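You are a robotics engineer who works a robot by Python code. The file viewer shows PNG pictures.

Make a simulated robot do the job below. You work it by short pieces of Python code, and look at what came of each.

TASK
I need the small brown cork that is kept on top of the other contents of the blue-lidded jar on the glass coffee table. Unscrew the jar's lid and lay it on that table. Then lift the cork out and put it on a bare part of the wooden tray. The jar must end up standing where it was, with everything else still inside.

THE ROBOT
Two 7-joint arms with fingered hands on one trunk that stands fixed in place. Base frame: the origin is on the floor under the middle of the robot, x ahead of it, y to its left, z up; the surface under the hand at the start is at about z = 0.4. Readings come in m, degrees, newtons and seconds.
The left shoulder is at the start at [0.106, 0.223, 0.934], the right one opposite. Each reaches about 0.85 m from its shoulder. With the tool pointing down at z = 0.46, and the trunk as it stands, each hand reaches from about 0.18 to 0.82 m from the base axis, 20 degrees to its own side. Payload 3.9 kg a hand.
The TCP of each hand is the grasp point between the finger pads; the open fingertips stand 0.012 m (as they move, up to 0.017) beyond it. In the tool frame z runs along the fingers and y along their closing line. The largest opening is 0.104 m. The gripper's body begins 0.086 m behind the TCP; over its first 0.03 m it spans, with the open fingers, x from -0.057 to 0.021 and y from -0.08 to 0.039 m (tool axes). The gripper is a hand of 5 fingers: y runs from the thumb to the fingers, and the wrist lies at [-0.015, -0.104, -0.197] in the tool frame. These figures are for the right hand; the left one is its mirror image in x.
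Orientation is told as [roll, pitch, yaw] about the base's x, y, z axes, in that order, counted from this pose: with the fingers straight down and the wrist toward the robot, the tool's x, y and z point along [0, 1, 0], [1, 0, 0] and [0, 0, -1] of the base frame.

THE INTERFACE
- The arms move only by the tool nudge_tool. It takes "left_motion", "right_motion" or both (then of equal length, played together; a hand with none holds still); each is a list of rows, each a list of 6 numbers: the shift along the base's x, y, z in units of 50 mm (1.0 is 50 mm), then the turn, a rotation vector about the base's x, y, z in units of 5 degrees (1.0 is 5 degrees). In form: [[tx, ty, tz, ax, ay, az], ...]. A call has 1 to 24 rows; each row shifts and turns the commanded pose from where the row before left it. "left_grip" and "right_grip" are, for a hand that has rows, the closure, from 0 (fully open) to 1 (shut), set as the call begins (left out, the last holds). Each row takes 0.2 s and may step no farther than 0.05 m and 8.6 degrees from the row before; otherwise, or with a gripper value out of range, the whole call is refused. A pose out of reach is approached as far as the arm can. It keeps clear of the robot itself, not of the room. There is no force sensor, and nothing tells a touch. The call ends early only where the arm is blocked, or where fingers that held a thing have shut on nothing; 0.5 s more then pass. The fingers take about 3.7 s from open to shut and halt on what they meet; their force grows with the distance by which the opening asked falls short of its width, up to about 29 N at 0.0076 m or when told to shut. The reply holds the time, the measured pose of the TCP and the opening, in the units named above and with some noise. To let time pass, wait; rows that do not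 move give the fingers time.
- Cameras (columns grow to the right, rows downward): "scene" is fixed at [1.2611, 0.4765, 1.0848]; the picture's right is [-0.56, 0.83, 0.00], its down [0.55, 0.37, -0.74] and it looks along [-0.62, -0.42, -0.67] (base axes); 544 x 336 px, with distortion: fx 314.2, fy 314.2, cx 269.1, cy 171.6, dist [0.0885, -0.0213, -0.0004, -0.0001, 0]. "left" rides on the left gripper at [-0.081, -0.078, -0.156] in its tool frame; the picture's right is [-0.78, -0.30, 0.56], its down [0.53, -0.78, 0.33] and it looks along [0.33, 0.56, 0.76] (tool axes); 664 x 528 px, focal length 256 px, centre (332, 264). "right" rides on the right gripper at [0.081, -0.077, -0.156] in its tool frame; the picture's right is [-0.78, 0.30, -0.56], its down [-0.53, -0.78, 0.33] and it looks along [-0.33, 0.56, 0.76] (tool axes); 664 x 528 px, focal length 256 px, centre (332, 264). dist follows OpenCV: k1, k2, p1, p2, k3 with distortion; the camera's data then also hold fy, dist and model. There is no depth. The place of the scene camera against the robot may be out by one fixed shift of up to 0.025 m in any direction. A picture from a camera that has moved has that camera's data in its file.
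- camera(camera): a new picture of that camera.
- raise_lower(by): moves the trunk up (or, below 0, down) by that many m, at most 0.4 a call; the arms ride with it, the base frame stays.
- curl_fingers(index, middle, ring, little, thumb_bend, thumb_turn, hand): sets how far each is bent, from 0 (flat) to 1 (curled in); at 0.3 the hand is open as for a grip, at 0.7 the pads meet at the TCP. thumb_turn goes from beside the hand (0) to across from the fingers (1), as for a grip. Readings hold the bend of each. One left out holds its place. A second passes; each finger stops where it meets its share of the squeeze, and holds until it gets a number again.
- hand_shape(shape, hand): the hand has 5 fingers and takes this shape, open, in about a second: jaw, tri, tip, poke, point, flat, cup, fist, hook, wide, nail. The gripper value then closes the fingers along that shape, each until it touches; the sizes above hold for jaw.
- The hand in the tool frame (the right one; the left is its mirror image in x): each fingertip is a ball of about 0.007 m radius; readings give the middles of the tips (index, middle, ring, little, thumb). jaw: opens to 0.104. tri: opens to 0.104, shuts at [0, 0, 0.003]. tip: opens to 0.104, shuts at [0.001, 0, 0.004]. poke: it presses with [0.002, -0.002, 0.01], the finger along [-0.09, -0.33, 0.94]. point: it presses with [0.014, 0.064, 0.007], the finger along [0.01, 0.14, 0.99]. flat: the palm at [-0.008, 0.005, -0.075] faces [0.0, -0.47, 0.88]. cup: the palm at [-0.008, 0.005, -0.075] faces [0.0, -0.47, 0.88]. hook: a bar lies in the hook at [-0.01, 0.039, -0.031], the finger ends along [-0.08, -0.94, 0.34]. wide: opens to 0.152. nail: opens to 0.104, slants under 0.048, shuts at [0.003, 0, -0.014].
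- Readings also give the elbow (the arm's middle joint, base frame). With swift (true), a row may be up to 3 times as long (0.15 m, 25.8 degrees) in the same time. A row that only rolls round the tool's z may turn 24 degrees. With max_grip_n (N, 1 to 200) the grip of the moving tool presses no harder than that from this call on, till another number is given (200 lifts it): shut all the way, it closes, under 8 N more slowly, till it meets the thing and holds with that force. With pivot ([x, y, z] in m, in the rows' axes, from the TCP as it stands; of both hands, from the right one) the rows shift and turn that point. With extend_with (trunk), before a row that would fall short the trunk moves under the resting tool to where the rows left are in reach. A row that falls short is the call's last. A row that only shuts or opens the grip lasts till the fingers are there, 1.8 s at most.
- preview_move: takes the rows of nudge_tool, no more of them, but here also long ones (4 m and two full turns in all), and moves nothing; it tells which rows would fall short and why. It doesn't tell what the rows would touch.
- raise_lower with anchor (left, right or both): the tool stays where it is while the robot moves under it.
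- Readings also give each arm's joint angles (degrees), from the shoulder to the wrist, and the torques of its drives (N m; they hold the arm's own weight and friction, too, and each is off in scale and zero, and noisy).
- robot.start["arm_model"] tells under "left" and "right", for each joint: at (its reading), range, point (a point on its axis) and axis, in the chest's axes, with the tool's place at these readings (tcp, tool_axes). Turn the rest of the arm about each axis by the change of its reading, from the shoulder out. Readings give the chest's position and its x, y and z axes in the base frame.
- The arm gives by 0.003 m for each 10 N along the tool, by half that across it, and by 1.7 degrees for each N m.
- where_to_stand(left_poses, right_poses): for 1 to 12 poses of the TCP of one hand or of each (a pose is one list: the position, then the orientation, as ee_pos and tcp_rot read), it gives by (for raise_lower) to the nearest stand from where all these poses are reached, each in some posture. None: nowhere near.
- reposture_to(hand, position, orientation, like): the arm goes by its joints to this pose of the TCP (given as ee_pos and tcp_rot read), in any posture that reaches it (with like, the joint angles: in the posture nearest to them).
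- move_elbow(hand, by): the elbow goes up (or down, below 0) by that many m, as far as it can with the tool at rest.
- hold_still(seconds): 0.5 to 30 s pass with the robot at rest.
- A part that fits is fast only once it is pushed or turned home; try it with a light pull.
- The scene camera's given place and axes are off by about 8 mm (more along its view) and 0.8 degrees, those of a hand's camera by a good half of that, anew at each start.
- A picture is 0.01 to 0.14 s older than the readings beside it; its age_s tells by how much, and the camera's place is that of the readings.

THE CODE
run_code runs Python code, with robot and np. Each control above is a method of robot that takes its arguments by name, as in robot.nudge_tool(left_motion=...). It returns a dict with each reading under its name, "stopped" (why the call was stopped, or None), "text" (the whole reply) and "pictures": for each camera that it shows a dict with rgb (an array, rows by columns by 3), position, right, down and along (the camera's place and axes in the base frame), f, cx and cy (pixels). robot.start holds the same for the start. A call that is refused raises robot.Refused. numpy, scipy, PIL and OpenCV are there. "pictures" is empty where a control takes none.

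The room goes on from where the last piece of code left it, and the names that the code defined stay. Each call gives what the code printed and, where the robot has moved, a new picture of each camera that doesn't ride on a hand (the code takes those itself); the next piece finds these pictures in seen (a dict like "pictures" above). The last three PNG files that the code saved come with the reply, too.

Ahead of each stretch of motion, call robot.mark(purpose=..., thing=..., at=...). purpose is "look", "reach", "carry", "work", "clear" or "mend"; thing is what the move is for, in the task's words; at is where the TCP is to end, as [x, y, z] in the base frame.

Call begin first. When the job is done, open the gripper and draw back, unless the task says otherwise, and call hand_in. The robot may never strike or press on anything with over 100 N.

Request:
begin()

```text
The code runs in /workdir/runs/start0.
clock: 0.0
left_ee_pos: [0.4934, 0.387, 0.7241]
left_tcp_rot: [0.0, 0.1, -0.1]
left_gripper_width: 0.1036
left_shape: jaw
left_bend: [0.3, 0.3, 0.3, 0.3, 0.3, 0.97]
left_fingertips: [[-0.0067, 0.0574, 0.0022], [0.0109, 0.0588, 0.004], [0.028, 0.0598, -0.0004], [0.0432, 0.0567, -0.0185], [-0.0003, -0.06, 0.0032]]
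left_joint angles: [26.4, 55.0, 12.0, 123.8, 52.7, -89.2, 20.9]
left_joint torques: [8.03, 10.24, 5.87, 3.1, -0.24, 0.74, 0.02]
left_elbow: [0.1466, 0.4929, 0.751]
right_ee_pos: [0.5879, -0.1363, 0.7617]
right_tcp_rot: [-0.1, 0.1, 0.1]
right_gripper_width: 0.1036
right_shape: jaw
right_bend: [0.3, 0.3, 0.3, 0.3, 0.3, 0.97]
right_fingertips: [[0.0053, 0.0589, 0.0025], [-0.0109, 0.0586, 0.004], [-0.0283, 0.0594, 0.0], [-0.0425, 0.0574, -0.0188], [0.0006, -0.0582, 0.0019]]
right_joint angles: [79.1, 32.4, -48.0, 112.9, 38.8, -101.4, 53.3]
right_joint torques: [15.32, 1.05, 3.7, 1.41, -0.68, 0.53, 0.01]
right_elbow: [0.3579, -0.3836, 0.8017]
trunk travel left (down, up): [-0.079, 0.313]
chest position: [0.0703, -0.0001, 0.9576]
chest axes: [[0.9402, -0.0003, -0.3407], [0.0, 1.0, -0.001], [0.3407, 0.0009, 0.9402]]
at 0 s; pictures: scene
```

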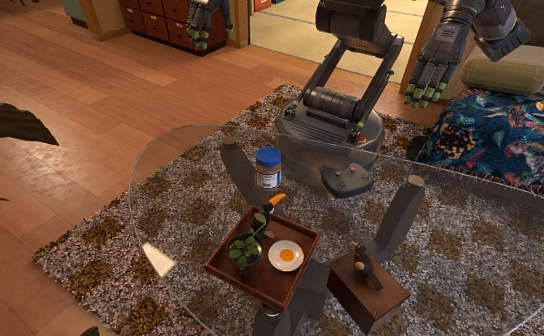

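```python
from PIL import Image
import cv2, json
print(robot.start.keys())
print(robot.start['arm_model'])
def save(p,name,s=2,crop=None):
    im=Image.fromarray(np.asarray(p['rgb']).astype(np.uint8))
    if crop: im=im.crop(crop)
    im=im.resize((int(im.width*s),int(im.height*s)),Image.BICUBIC); im.save(name)
P0={}
for c in ['scene','left','right']:
    r=robot.camera(camera=c)
    P0[c]=r['pictures'][c]
    print(c,{k:v for k,v in P0[c].items() if k!='rgb'})
save(P0['scene'],'scene.png',3)
save(P0['left'],'left.png',2)
save(P0['right'],'right.png',2)
```

```text
dict_keys(['stopped', 'text', 'clock', 'left_ee_pos', 'left_tcp_rot', 'left_gripper_width', 'left_shape', 'left_bend', 'left_fingertips', 'left_joint angles', 'left_joint torques', 'left_elbow', 'right_ee_pos', 'right_tcp_rot', 'right_gripper_width', 'right_shape', 'right_bend', 'right_fingertips', 'right_joint angles', 'right_joint torques', 'right_elbow', 'trunk travel left (down, up)', 'chest position', 'chest axes', 'pictures', 'arm_model'])
{'left': {'at': [26.43, 55.03, 11.97, 123.8, 52.75, -89.17, 20.93], 'range': [[-66.0, 170.0], [-23.0, 147.0], [-147.0, 147.0], [2.0, 144.0], [-164.0, 164.0], [-115.0, 115.0], [-172.0, 172.0]], 'point': [[0.041, 0.1526, -0.0102], [0.041, 0.2221, -0.0101], [0.0662, 0.3027, -0.0604], [0.1409, 0.4931, -0.166], [0.2045, 0.4735, -0.093], [0.3117, 0.3999, 0.0664], [0.3578, 0.4, 0.0364]], 'axis': [[0.0003, -1.0, -0.0009], [0.8943, -0.0001, 0.4475], [-0.2562, -0.82, 0.5118], [0.5444, -0.56, -0.6246], [-0.5211, 0.3576, -0.7749], [-0.1937, -0.9338, -0.3007], [-0.8387, -0.0015, 0.5446]], 'slides': [False, False, False, False, False, False, False], 'tcp': [0.4773, 0.3853, -0.0833], 'tool_axes': [[-0.0009, 1.0, 0.0013], [0.9397, 0.0004, 0.342], [0.342, 0.0015, -0.9397]]}, 'right':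 {'at': [79.14, 32.35, -48.02, 112.87, 38.76, -101.45, 53.33], 'range': [[-66.0, 170.0], [-23.0, 147.0], [-147.0, 147.0], [2.0, 144.0], [-164.0, 164.0], [-115.0, 115.0], [-172.0, 172.0]], 'point': [[0.0411, -0.1545, -0.0105], [0.0412, -0.224, -0.0106], [0.1228, -0.2765, -0.026], [0.3235, -0.3866, -0.0504], [0.3575, -0.3155, 0.0092], [0.3887, -0.1539, 0.1324], [0.4348, -0.1538, 0.1024]], 'axis': [[0.0003, -1.0, -0.0009], [-0.1857, 0.0009, -0.9826], [0.8303, -0.5347, -0.1574], [-0.2134, -0.5659, 0.7964], [0.1518, 0.786, 0.5992], [0.4377, -0.597, 0.6723], [0.8385, 0.0011, -0.545]], 'slides': [False, False, False, False, False, False, False], 'tcp': [0.5542, -0.1386, -0.0173], 'tool_axes': [[-0.0011, 1.0, 0.0003], [0.9398, 0.0009, 0.3417], [0.3417, 0.0007, -0.9398]]}}
scene {'position': array([1.2611, 0.4765, 1.0848]), 'right': array([-0.56  ,  0.8285,  0.    ]), 'down': array([ 0.5527,  0.3736, -0.7449]), 'along': array([-0.6172, -0.4171, -0.6671]), 'f': 314.2, 'cx': 269.1, 'cy': 171.6, 'fy': 314.2, 'dist': array([ 0.0885, -0.0213, -0.0004, -0.0001,  0.    ]), 'model': 'radial', 'age_s': 0.018}
left {'position': array([0.4142, 0.3033, 0.8789]), 'right': array([-0.2984, -0.7765, -0.5549]), 'down': array([-0.7772,  0.5352, -0.3309]), 'along': array([ 0.554 ,  0.3326, -0.7632]), 'f': 256.3, 'cx': 332.0, 'cy': 264.0, 'age_s': 0.033}
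right {'position': array([ 0.5112, -0.0554,  0.9179]), 'right': array([ 0.298 , -0.7748,  0.5575]), 'down': array([-0.7773, -0.536 , -0.3295]), 'along': array([ 0.5542, -0.3351, -0.762 ]), 'f': 256.3, 'cx': 332.0, 'cy': 264.0, 'age_s': 0.033}
at 0 s; pictures: scene.png, left.png, right.png
```

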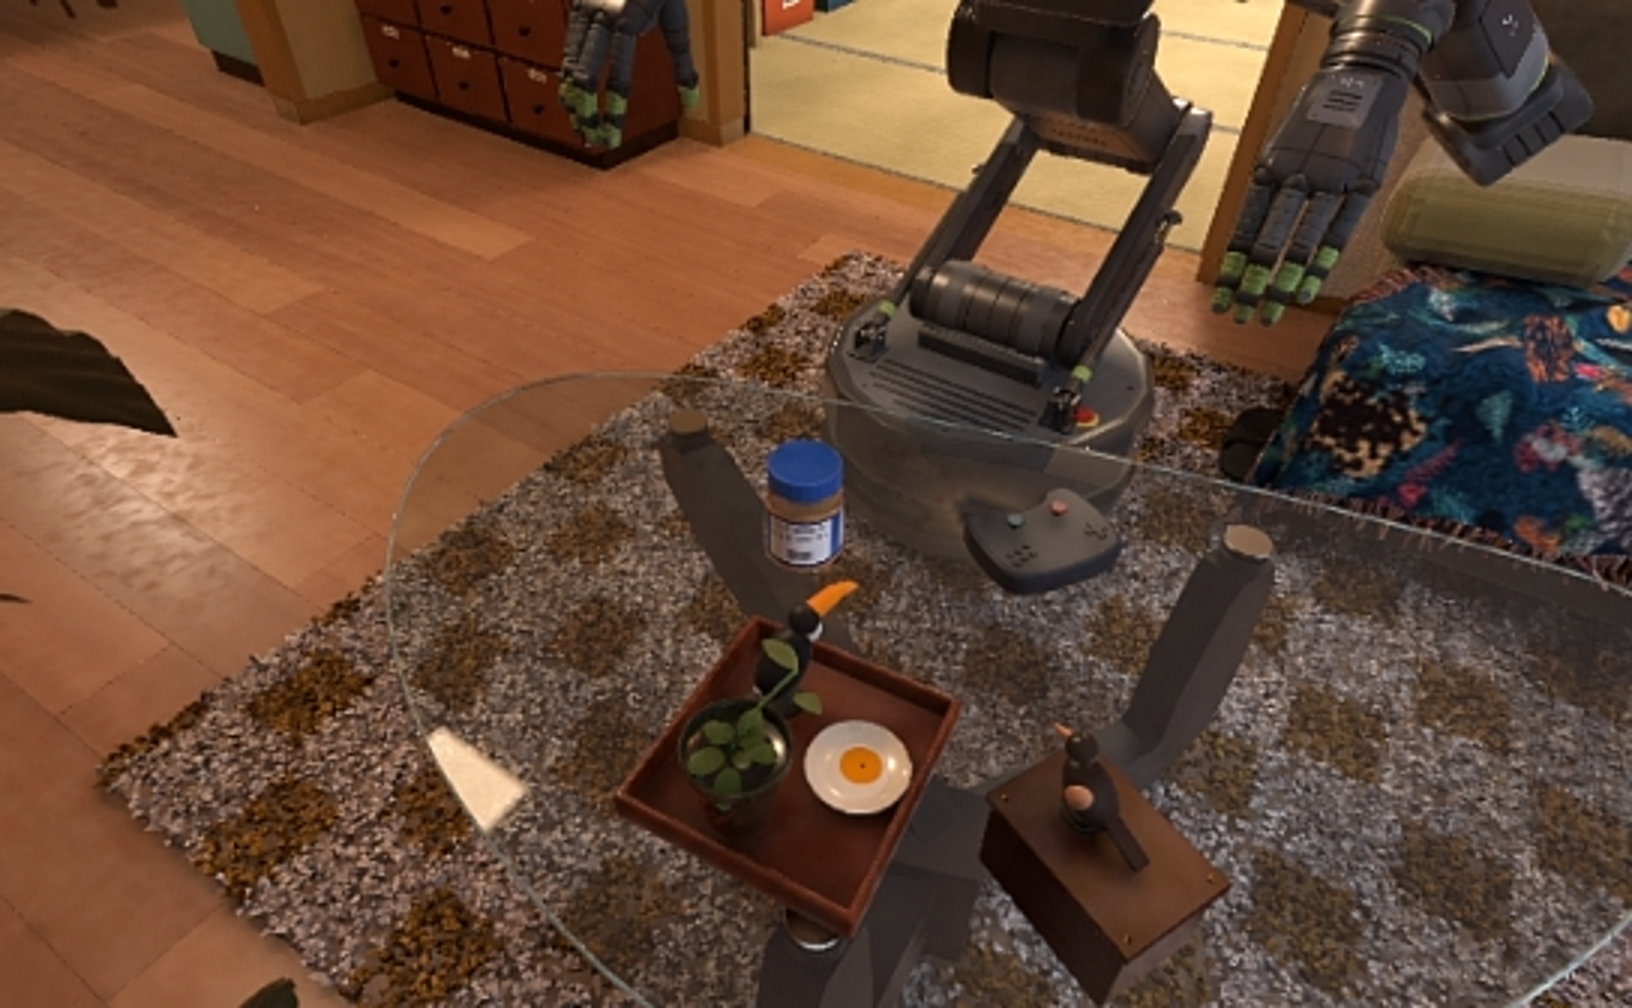

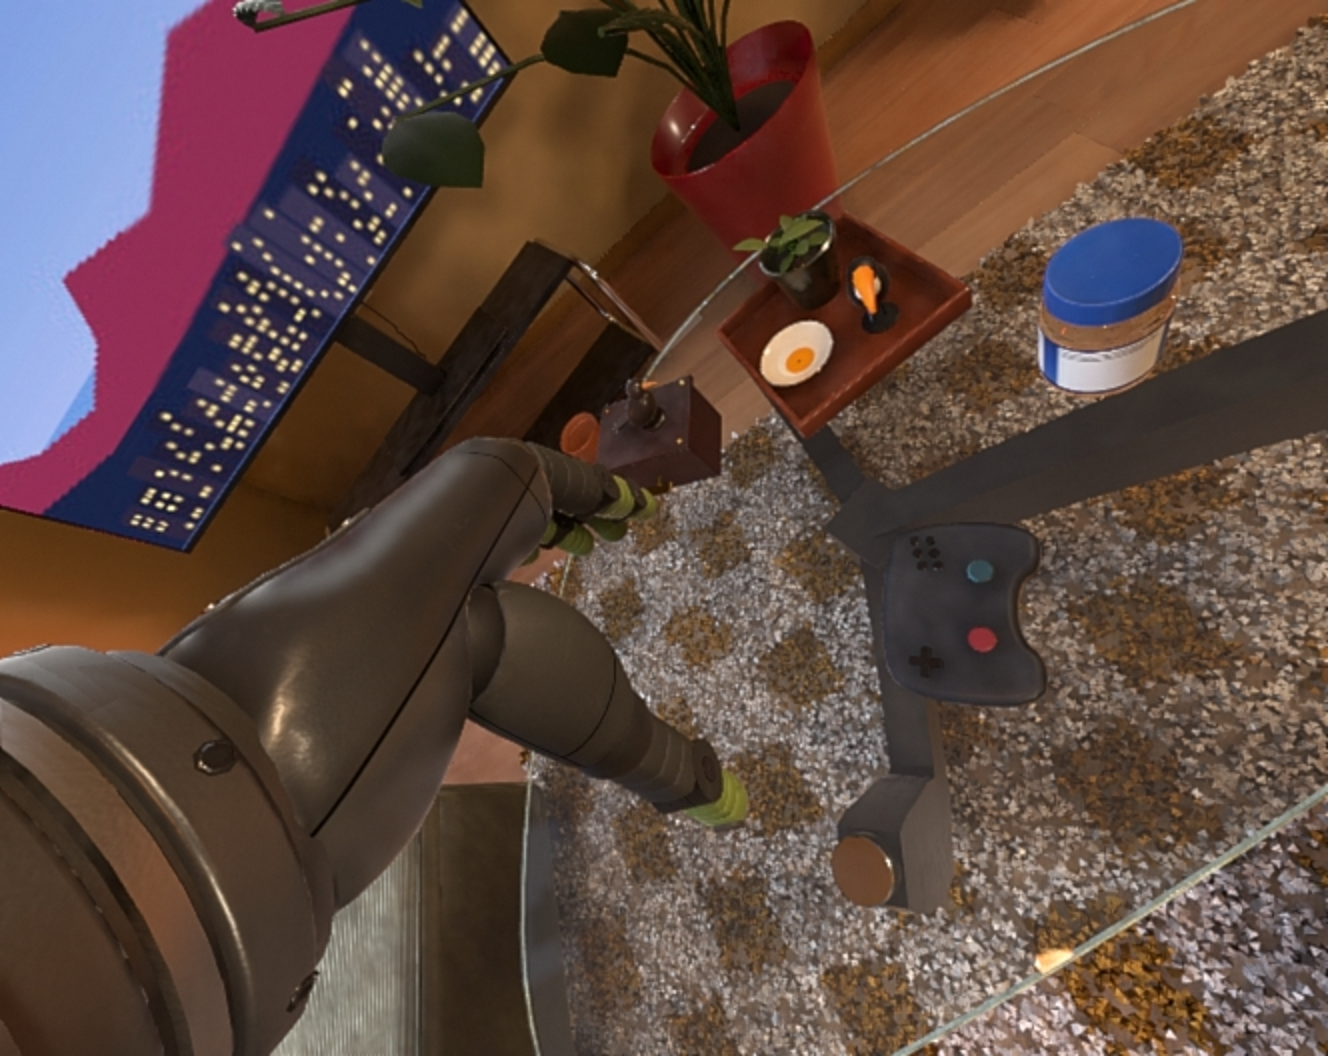

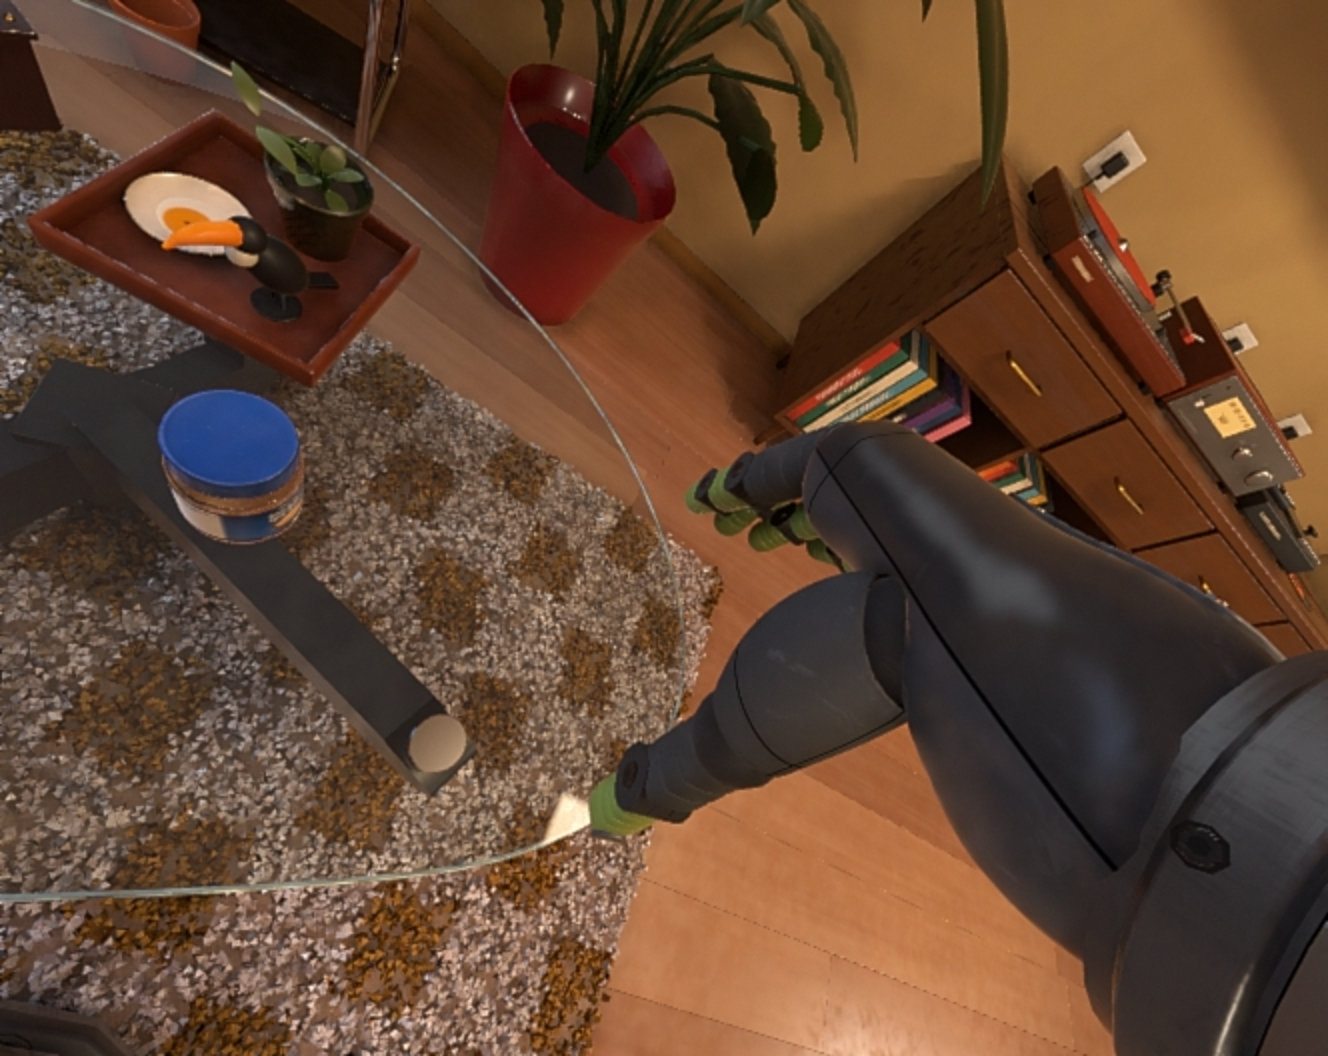

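```python
def ray(p,u,v):
    if 'dist' in p:
        K=np.array([[p['f'],0,p['cx']],[0,p['fy'],p['cy']],[0,0,1]])
        x,y=cv2.undistortPoints(np.array([[[u,v]]],float),K,np.array(p['dist']))[0,0]
    else:
        x,y=(u-p['cx'])/p['f'],(v-p['cy'])/p['f']
    d=x*np.array(p['right'])+y*np.array(p['down'])+np.array(p['along'])
    return np.array(p['position']),d/np.linalg.norm(d)
def proj(p,X):
    X=np.atleast_2d(X)-np.array(p['position'])
    x=X@p['right'];y=X@p['down'];z=X@p['along']
    x=x/z;y=y/z
    if 'dist' in p:
        k1,k2,p1,p2,k3=p['dist'];r2=x*x+y*y;c=1+k1*r2+k2*r2*r2+k3*r2**3
        x,y=x*c+2*p1*x*y+p2*(r2+2*x*x),y*c+p1*(r2+2*y*y)+2*p2*x*y
    return np.stack([p['cx']+p['f']*x,p['cy']+p.get('fy',p['f'])*y],1)
def tri(obs):
    A=np.zeros((3,3));b=np.zeros(3);R=[ray(*o) for o in obs]
    for o,d in R:
        M=np.eye(3)-np.outer(d,d);A+=M;b+=M@o
    X=np.linalg.solve(A,b)
    return X.round(4),[round(float(np.linalg.norm(np.cross(X-o,d))),4) for o,d in R]
def onz(p,u,v,z):
    o,d=ray(p,u,v);return (o+d*(z-o[2])/d[2]).round(4)
S,L,R_=P0['scene'],P0['left'],P0['right']
pts={'lid':[(S,805/3,463/3),(L,1113/2,264/2),(R_,230/2,438/2)],
'trayA':[(S,755/3,618/3),(L,970/2,291/2),(R_,311/2,374/2)],
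'trayB':[(S,960/3,703/3),(L,803/2,428/2),(R_,29/2,219/2)],
'trayC':[(S,851/3,921/3),(L,719/2,331/2),(R_,214/2,111/2)],
'trayD':[(S,616/3,797/3),(L,845/2,213/2),(R_,419/2,248/2)],
'padR':[(S,688/3,422/3),(R_,438/2,743/2)],
'padL':[(S,1247/3,541/3),(L,862/2,870/2)],
'egg':[(S,862/3,766/3),(L,800/2,360/2),(R_,186/2,222/2)],
'btn':[(S,1058/3,508/3),(L,982/2,639/2)],
'beak':[(S,857/3,585/3),(L,873/2,314/2),(R_,163/2,248/2)],
}
for k,v in pts.items(): print(k,tri(v), tri(v[1:]) if len(v)>2 else '')
save(S,'scene.png',10,(235,130,305,200))
save(L,'left.png',8,(500,95,610,205))
save(R_,'right.png',8,(60,180,170,290))
```

```text
lid (array([0.6624, 0.082 , 0.5064]), [0.0111, 0.0082, 0.0075]) (array([0.6595, 0.0879, 0.5059]), [0.0051, 0.0051])
trayA (array([0.788 , 0.1101, 0.414 ]), [0.0114, 0.0094, 0.0074]) (array([0.7861, 0.1158, 0.4119]), [0.0059, 0.0059])
trayB (array([0.7659, 0.312 , 0.4165]), [0.0087, 0.0093, 0.0099]) (array([0.7613, 0.3148, 0.4208]), [0.0083, 0.0083])
trayC (array([0.9779, 0.3329, 0.413 ]), [0.0084, 0.0091, 0.0102]) (array([0.9694, 0.3342, 0.419 ]), [0.0083, 0.0083])
trayD (array([1.0009, 0.1308, 0.4138]), [0.0111, 0.011, 0.0087]) (array([0.9983, 0.136 , 0.4125]), [0.0081, 0.0081])
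padR (array([ 0.5605, -0.1626,  0.3953]), [0.0091, 0.0091]) 
padL (array([0.3837, 0.4558, 0.3865]), [0.0076, 0.0076]) 
egg (array([0.859 , 0.2716, 0.4013]), [0.0098, 0.008, 0.0083]) (array([0.8546, 0.2756, 0.4039]), [0.0063, 0.0063])
btn (array([0.493 , 0.2835, 0.4248]), [0.0072, 0.0072]) 
beak (array([0.7648, 0.2046, 0.4957]), [0.01, 0.0085, 0.0068]) (array([0.7635, 0.21  , 0.494 ]), [0.0056, 0.0056])
at 0 s; pictures: scene.png, left.png, right.png
```

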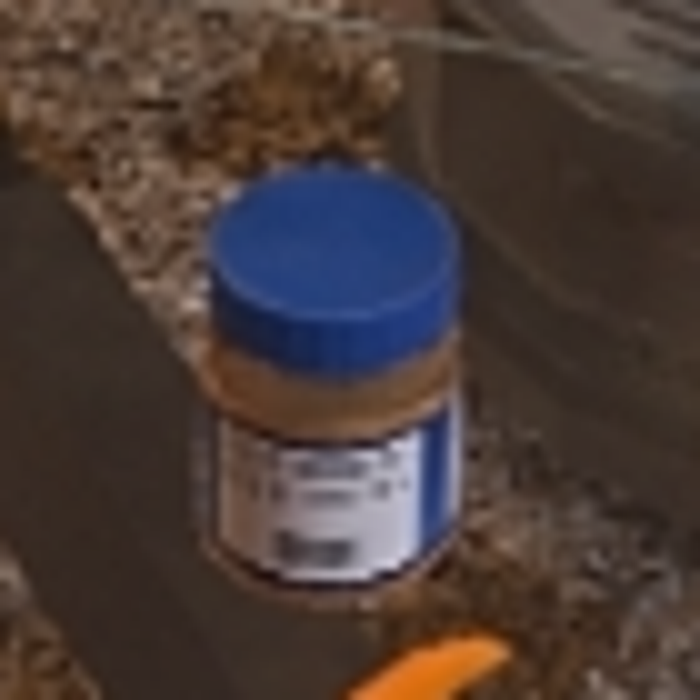

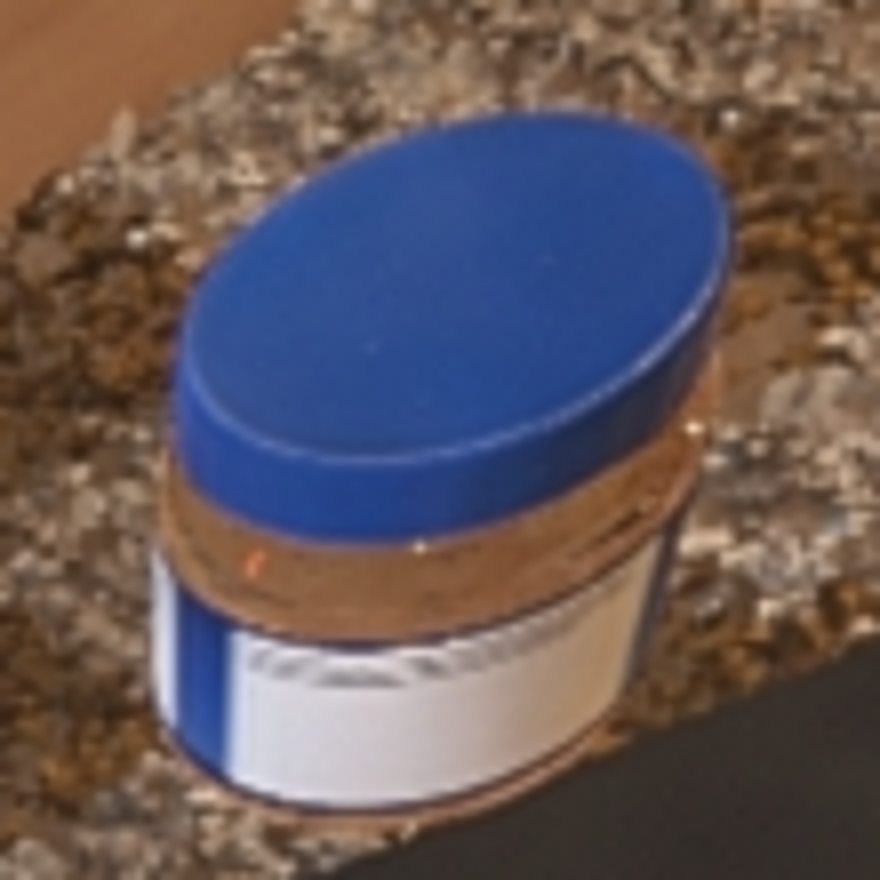

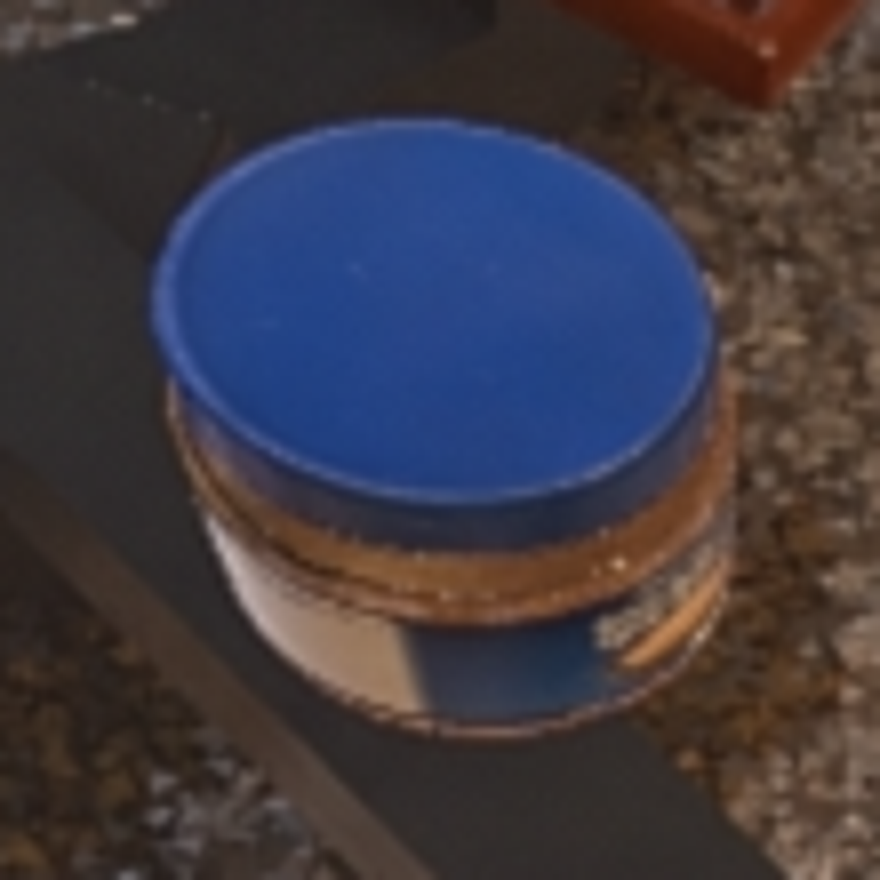

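```python
from scipy.spatial.transform import Rotation as Rot
from PIL import ImageDraw
R0=np.array([[0,1,0],[1,0,0],[0,0,-1]],float).T
def Rtool(rpy): return Rot.from_euler('xyz',rpy,degrees=True).as_matrix()@R0
def rpy_of(R): return Rot.from_matrix(R@R0.T).as_euler('xyz',degrees=True)
def tips(r,h): return np.array(r[h+'_ee_pos'])+np.array(r[h+'_fingertips'])@Rtool(r[h+'_tcp_rot']).T
def over(p,name,s,crop,pts=(),lines=(),ret=False):
    im=Image.fromarray(np.asarray(p['rgb']).astype(np.uint8))
    if crop is None: crop=(0,0,im.width,im.height)
    im=im.crop(crop)
    im=im.resize((int(im.width*s),int(im.height*s)),Image.BICUBIC);d=ImageDraw.Draw(im)
    f=lambda X:(proj(p,X)+0.5-np.array(crop[:2]))*s
    for X in pts:
        u,v=f(X)[0];d.ellipse([u-3,v-3,u+3,v+3],outline='red',fill='red')
    for Ln in lines:
        d.line([tuple(q) for q in f(Ln)],fill='cyan',width=1)
    if ret: return im
    im.save(name)
st=robot.start
a=over(S,'',10,(175,0,245,60),tips(st,'right'),ret=True);b=over(S,'',10,(390,60,460,120),tips(st,'left'),ret=True)
im=Image.new('RGB',(1400,600));im.paste(a,(0,0));im.paste(b,(700,0));im.save('scene.png')
over(L,'left.png',5,(250,220,400,430),tips(st,'left'))
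over(R_,'right.png',5,(270,220,420,430),tips(st,'right'))
```

```text
at 0 s; pictures: scene.png, left.png, right.png
```

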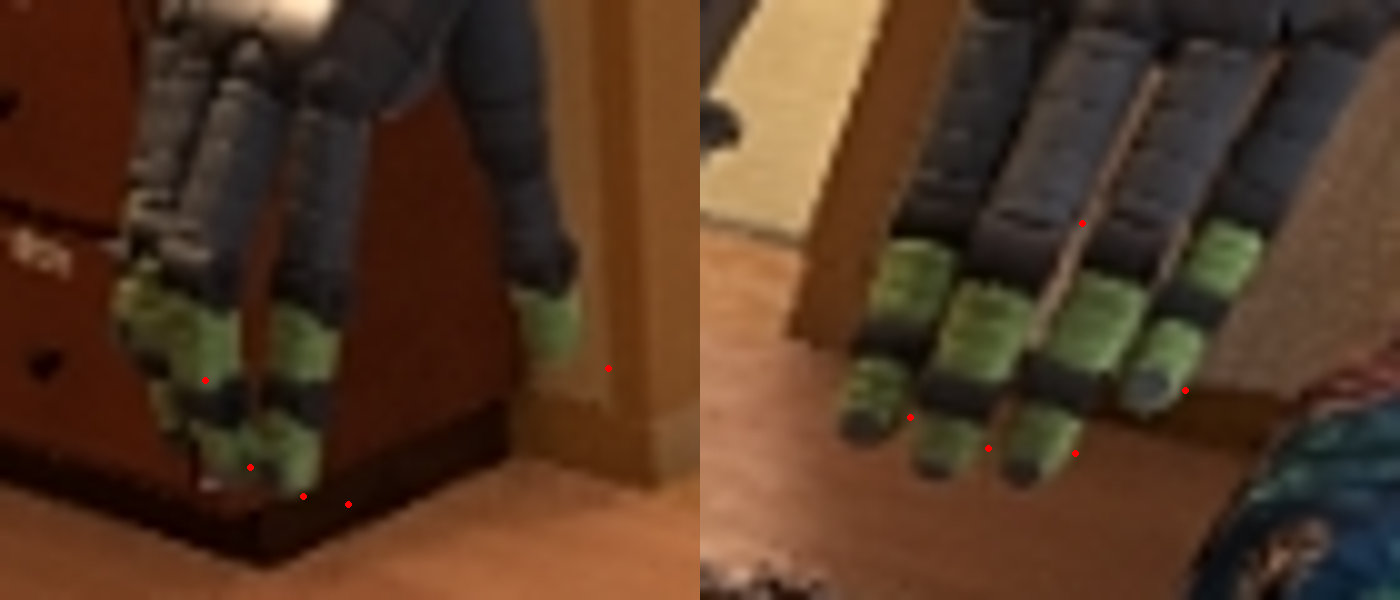

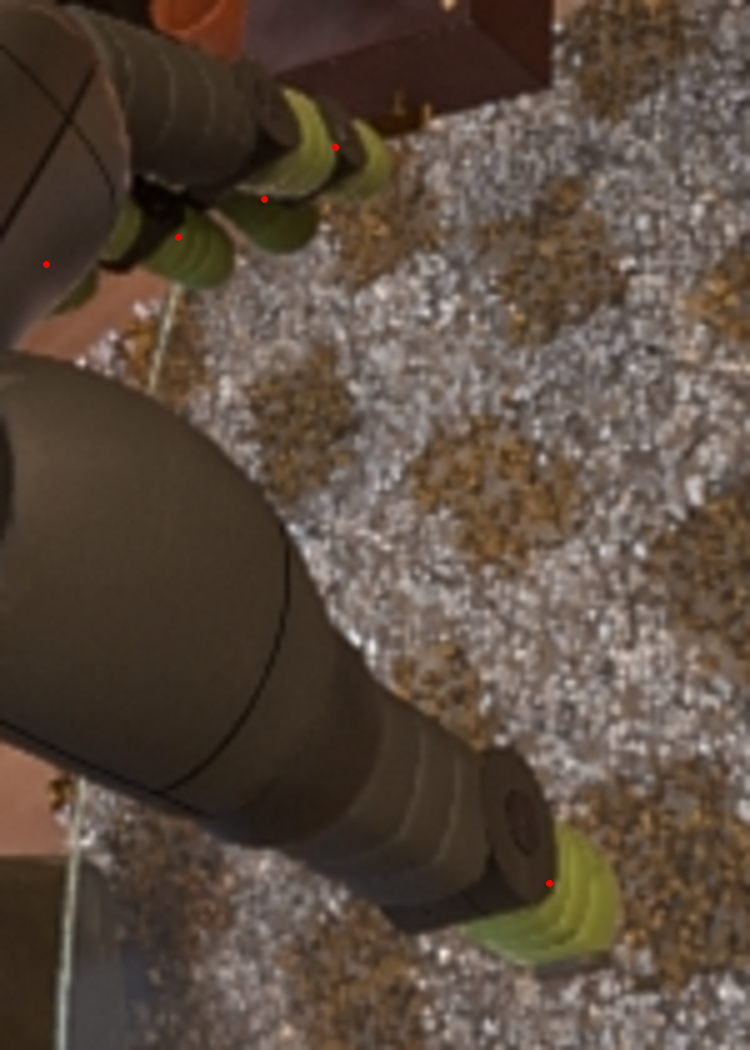

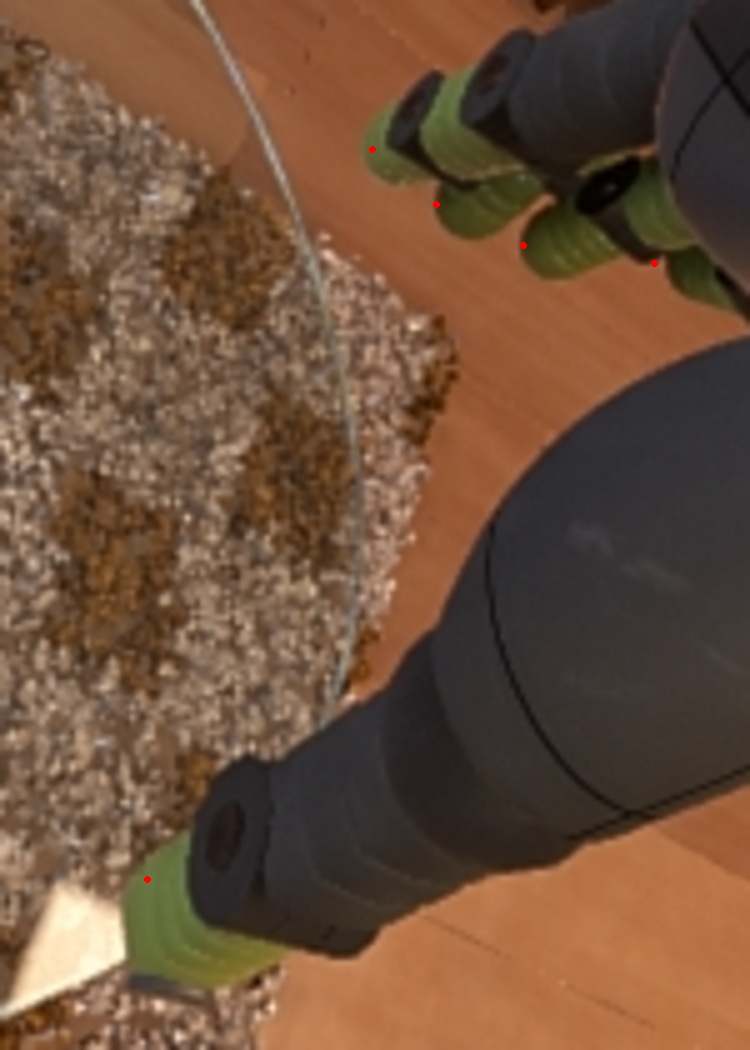

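```python
from scipy.optimize import least_squares
for c in P0: P0[c]['name']=c
CORR={c:np.zeros(6) for c in P0}
def cor(p,x=None):
    x=CORR[p['name']] if x is None else x
    M=np.stack([p['right'],p['down'],p['along']],1)
    q=dict(p);q['position']=np.array(p['position'])+M@x[:3]
    M2=M@Rot.from_rotvec(x[3:]).as_matrix()
    q['right'],q['down'],q['along']=M2.T
    return q
def px(u,v,s,crop=(0,0)): return (u/s+crop[0]-0.5, v/s+crop[1]-0.5)
nomR=np.array([[0.006,0.059,0.003],[-0.011,0.059,0.004],[-0.028,0.06,0],[-0.043,0.057,-0.019],[0,-0.06,0.002]]);nomL=nomR*[-1,1,1]
tR=np.array(st['right_ee_pos'])+nomR@Rtool(st['right_tcp_rot']).T; tL=np.array(st['left_ee_pos'])+nomL@Rtool(st['left_tcp_rot']).T
known=[(S,tR[0],px(290,468,10,(175,0)),1),(S,tR[4],px(548,338,10,(175,0)),1),
(S,tL[0],px(170,412,10,(390,60)),1),(S,tL[1],px(245,447,10,(390,60)),1),(S,tL[2],px(333,454,10,(390,60)),1),(S,tL[3],px(456,380,10,(390,60)),1),
(L,tL[0],px(355,163,5,(250,220)),1.5),(L,tL[1],px(282,216,5,(250,220)),1.5),(L,tL[2],px(198,254,5,(250,220)),1.5),(L,tL[4],px(568,900,5,(250,220)),3),
(R_,tR[0],px(398,148,5,(270,220)),1.5),(R_,tR[1],px(472,203,5,(270,220)),1.5),(R_,tR[2],px(558,243,5,(270,220)),1.5),(R_,tR[4],px(175,910,5,(270,220)),3)]
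shared={k:[(p,u-0.5,v-0.5) for p,u,v in o] for k,o in pts.items()}
shared['lid']=[(S,*px(335,241,10,(235,130))),(L,*px(452,283,8,(500,95))),(R_,*px(438,306,8,(60,180)))]
shared['btn2']=[(S,*px(1015,520,3)),(L,*px(980,571,2))]
shared['dpad']=[(S,*px(1095,539,3)),(L,*px(925,661,2))]
def bundle():
    keys=list(shared);X0=np.concatenate([tri(shared[k])[0] for k in keys])
    names=['scene','left','right']
    sig={'scene':[.013]*3+[.008]*3,'left':[.003]*3+[.005]*3,'right':[.003]*3+[.005]*3}
    def res(x):
        C={n:x[6*i:6*i+6] for i,n in enumerate(names)};out=[]
        for n in names: out+=list(C[n]/sig[n])
        for p,X,uv,s in known: out+=list((proj(cor(p,C[p['name']]),X)[0]-uv)/s)
        for i,k in enumerate(keys):
            for p,u,v in shared[k]: out+=list((proj(cor(p,C[p['name']]),x[18+3*i:21+3*i])[0]-[u,v])/0.8)
        return np.array(out)
    s=least_squares(res,np.concatenate([np.zeros(18),X0]),loss='soft_l1')
    cov=np.linalg.inv(s.jac.T@s.jac);sd=np.sqrt(np.diag(cov))
    for i,n in enumerate(names): CORR[n]=s.x[6*i:6*i+6];print(n,(CORR[n][:3]*1000).round(1),np.degrees(CORR[n][3:]).round(2))
    out={}
    for i,k in enumerate(keys): out[k]=s.x[18+3*i:21+3*i];print(k,out[k].round(4),sd[18+3*i:21+3*i].round(4))
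    print(res(s.x).round(1))
    return out
W=bundle()
```

```text
scene [ 4.7  2.5 15.3] [ 0.07  0.83 -0.44]
left [-2.7 -2.1 -1.3] [ 0.27 -0.15 -0.29]
right [-5.2 -0.3  3.9] [-0.13  0.05 -0.2 ]
lid [0.66   0.0881 0.5137] [0.0017 0.0015 0.0025]
trayA [0.784  0.1162 0.4201] [0.0023 0.0017 0.0031]
trayB [0.7639 0.3154 0.4222] [0.0024 0.0019 0.0031]
trayC [0.9715 0.3361 0.4202] [0.0029 0.0021 0.0035]
trayD [0.9925 0.137  0.4212] [0.0029 0.0021 0.0033]
padR [ 0.555  -0.1515  0.3955] [0.0022 0.0024 0.0052]
padL [0.3874 0.4604 0.3968] [0.0026 0.0023 0.0047]
egg [0.8543 0.2751 0.4077] [0.0025 0.0018 0.0032]
btn [0.4959 0.2905 0.4357] [0.0019 0.0017 0.0038]
beak [0.7624 0.2088 0.499 ] [0.0022 0.0017 0.0026]
btn2 [0.5399 0.2633 0.4375] [0.0019 0.0017 0.0036]
dpad [0.5017 0.3344 0.4205] [0.002  0.0017 0.0039]
[ 0.4  0.2  1.2  0.1  1.8 -0.9 -0.9 -0.7 -0.4  0.9 -0.5 -1.  -1.7 -0.1
  1.3 -0.5  0.2 -0.7 -0.8  0.1  0.3 -0.5 -0.2  0.5  0.1 -0.4  0.1 -0.4
 -1.   0.3 -0.4 -0.1  0.2  0.   0.1  0.  -0.3  0.4  0.1 -0.2 -0.5 -0.1
 -0.5 -0.1  0.4  0.2  0.2 -0.8 -0.3  0.1  0.3  0.2  0.1  0.5  0.3 -0.2
 -0.2 -0.1 -0.3 -0.1 -1.8 -0.5 -0.3  0.8 -0.  -0.3 -1.1  0.7  0.4  0.1
  0.2  0.2  0.1 -0.4 -0.2  0.1  0.2  0.   0.1 -0.   0.5 -0.   0.2 -0.2
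  0.1 -0.1  0.2  0.5  0.3 -0.3  0.2  0.1  0.1 -0.1  0.1  0.8  0.9 -0.2
 -0.2 -0.3  0.4  0.1  0.1 -0.1 -0.2 -0.1 -0.1  0.1]
at 0 s; pictures: none, as the robot has not moved
```

```python
def circ(c,r,z,n=72):
    a=np.linspace(0,2*np.pi,n);return np.stack([c[0]+r*np.cos(a),c[1]+r*np.sin(a),np.full(n,z)],1)
J=W['lid'].copy()
Sc,Lc,Rc=cor(S),cor(L),cor(R_)
for p,s,cr,ee in [(Lc,8,(500,95),[(185,350),(360,460),(600,400),(728,230),(550,112),(300,185)]),(Rc,8,(60,180),[(155,300),(400,120),(716,330),(470,502),(250,430),(640,190)]),(Sc,10,(235,130),[(212,240),(335,168),(459,245),(335,316)])]:
    print([round(float(np.linalg.norm(onz(p,*px(u,v,s,cr),J[2])[:2]-J[:2])),4) for u,v in ee])
lines=[circ(J,.0365,J[2]),circ(J,.0365,J[2]-.021),circ(J,.0395,.463),circ(J,.0395,.408),circ(J,.037,.40)]
over(Sc,'scene.png',10,(235,130,305,200),lines=lines)
over(Lc,'left.png',8,(500,95,610,205),lines=lines)
over(Rc,'right.png',8,(60,180,170,290),lines=lines)
```

```text
[0.0358, 0.0344, 0.0343, 0.0332, 0.0338, 0.0353]
[0.0337, 0.0347, 0.0371, 0.0349, 0.0325, 0.0371]
[0.0357, 0.0313, 0.0352, 0.0363]
at 0 s; pictures: scene.png, left.png, right.png
```

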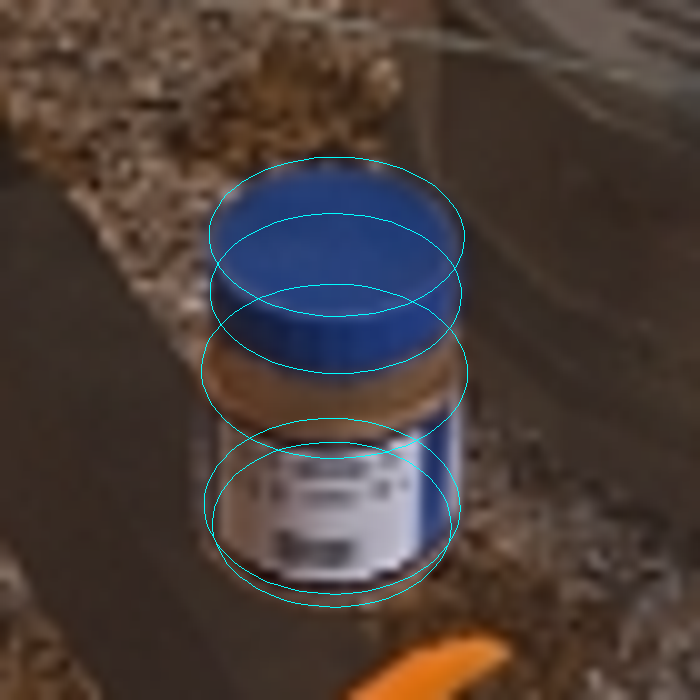

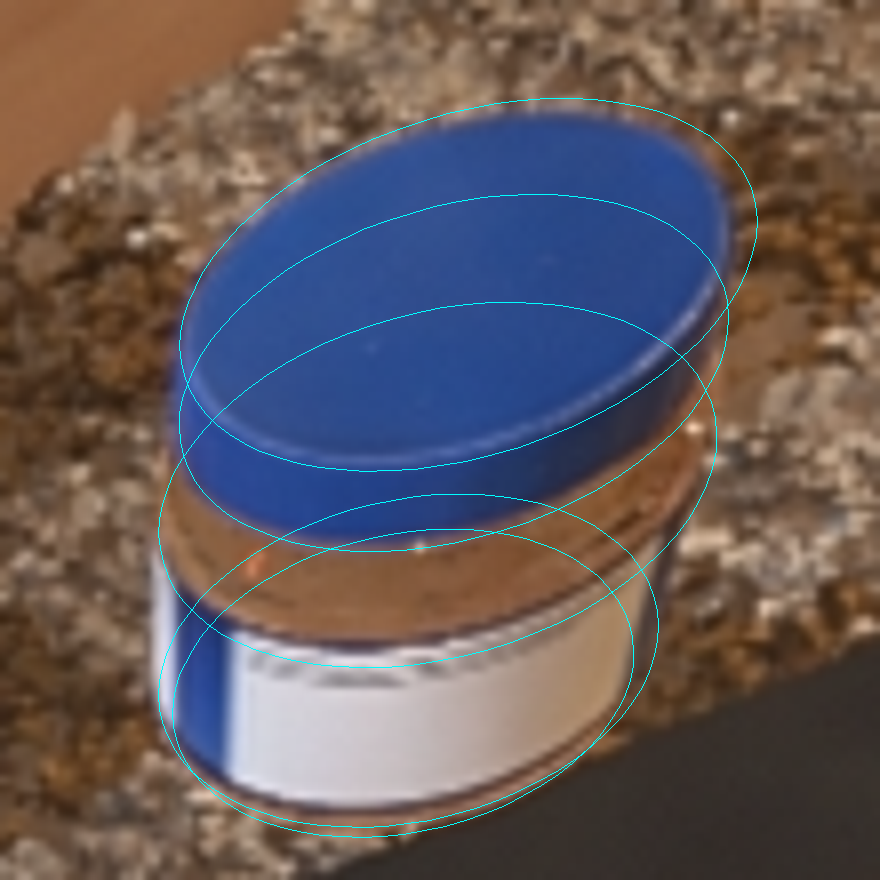

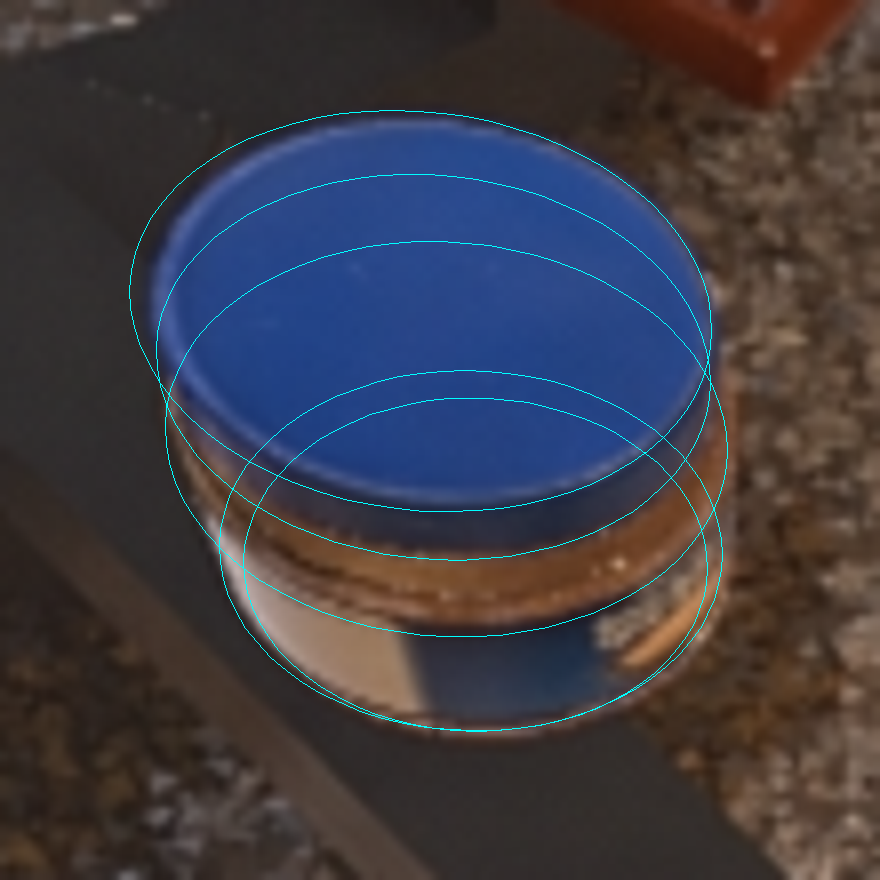

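```python
J=np.array([0.6605,0.0875,0.5115])
def topdown(p,z,x0,x1,y0,y1,res=0.001,grid=0.05):
    xs=np.arange(x1,x0,-res);ys=np.arange(y1,y0,-res)
    X,Y=np.meshgrid(xs,ys,indexing='ij')
    uv=proj(p,np.stack([X.ravel(),Y.ravel(),np.full(X.size,z)],1)).astype(np.float32)
    im=cv2.remap(np.asarray(p['rgb']).astype(np.uint8),uv[:,0].reshape(X.shape),uv[:,1].reshape(X.shape),cv2.INTER_CUBIC)
    im=Image.fromarray(im);d=ImageDraw.Draw(im,'RGBA')
    for x in np.arange(np.ceil(x0/grid)*grid,x1,grid): d.line([(0,(x1-x)/res),(im.width,(x1-x)/res)],fill=(0,255,255,70));d.text((0,(x1-x)/res),'%.2f'%x,fill='yellow')
    for y in np.arange(np.ceil(y0/grid)*grid,y1,grid): d.line([((y1-y)/res,0),((y1-y)/res,im.height)],fill=(0,255,255,70));d.text(((y1-y)/res,0),'%.2f'%y,fill='yellow')
    return im
def hcat(ims,name):
    im=Image.new('RGB',(sum(i.width for i in ims),max(i.height for i in ims)));x=0
    for i in ims: im.paste(i,(x,0));x+=i.width
    im.save(name)
hcat([topdown(p,0.405,0.72,1.03,0.08,0.37,0.0005) for p in (Sc,Lc,Rc)],'a.png')
hcat([topdown(p,0.40,0.3,1.05,-0.3,0.55,0.001,0.1) for p in (Sc,Lc)],'b.png')
def Rside(yaw,tilt):
    a,t=np.radians([yaw,tilt])
    z=np.array([np.cos(a)*np.cos(t),np.sin(a)*np.cos(t),-np.sin(t)]);x=np.array([np.cos(a)*np.sin(t),np.sin(a)*np.sin(t),np.cos(t)])
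    return np.stack([x,np.cross(z,x),z],1)
for yaw in (45,60,75,90):
    pose=[0.66,0.088,0.457]+list(rpy_of(Rside(yaw,12)))
    print(yaw,np.round(pose,2),robot.where_to_stand(right_poses=[[float(v) for v in pose]])['text'])
for ys in ([-90,0,60],[-110,0,80],[-130,0,100],[-150,-80,0,60,120]):
    print(ys,robot.where_to_stand(left_poses=[[0.66,0.088,0.51,0,0,y] for y in ys])['text'])
for q in ([0.80,0.26,0.42,0,0,0],[0.94,0.29,0.42,0,0,0],[0.94,0.29,0.42,0,-20,0]):
    print(q,robot.where_to_stand(left_poses=[q])['text'])
```

```text
45 [  0.66   0.09   0.46  78.     0.   -45.  ] by: None
60 [  0.66   0.09   0.46  78.     0.   -30.  ] by: None
75 [  0.66   0.09   0.46  78.     0.   -15.  ] by: None
90 [ 0.66  0.09  0.46 78.    0.    0.  ] by: None
[-90, 0, 60] by: None
[-110, 0, 80] by: None
[-130, 0, 100] by: None
[-150, -80, 0, 60, 120] by: None
[0.8, 0.26, 0.42, 0, 0, 0] by: None
[0.94, 0.29, 0.42, 0, 0, 0] by: None
[0.94, 0.29, 0.42, 0, -20, 0] by: None
at 0 s; pictures: scene, a.png, b.png
```

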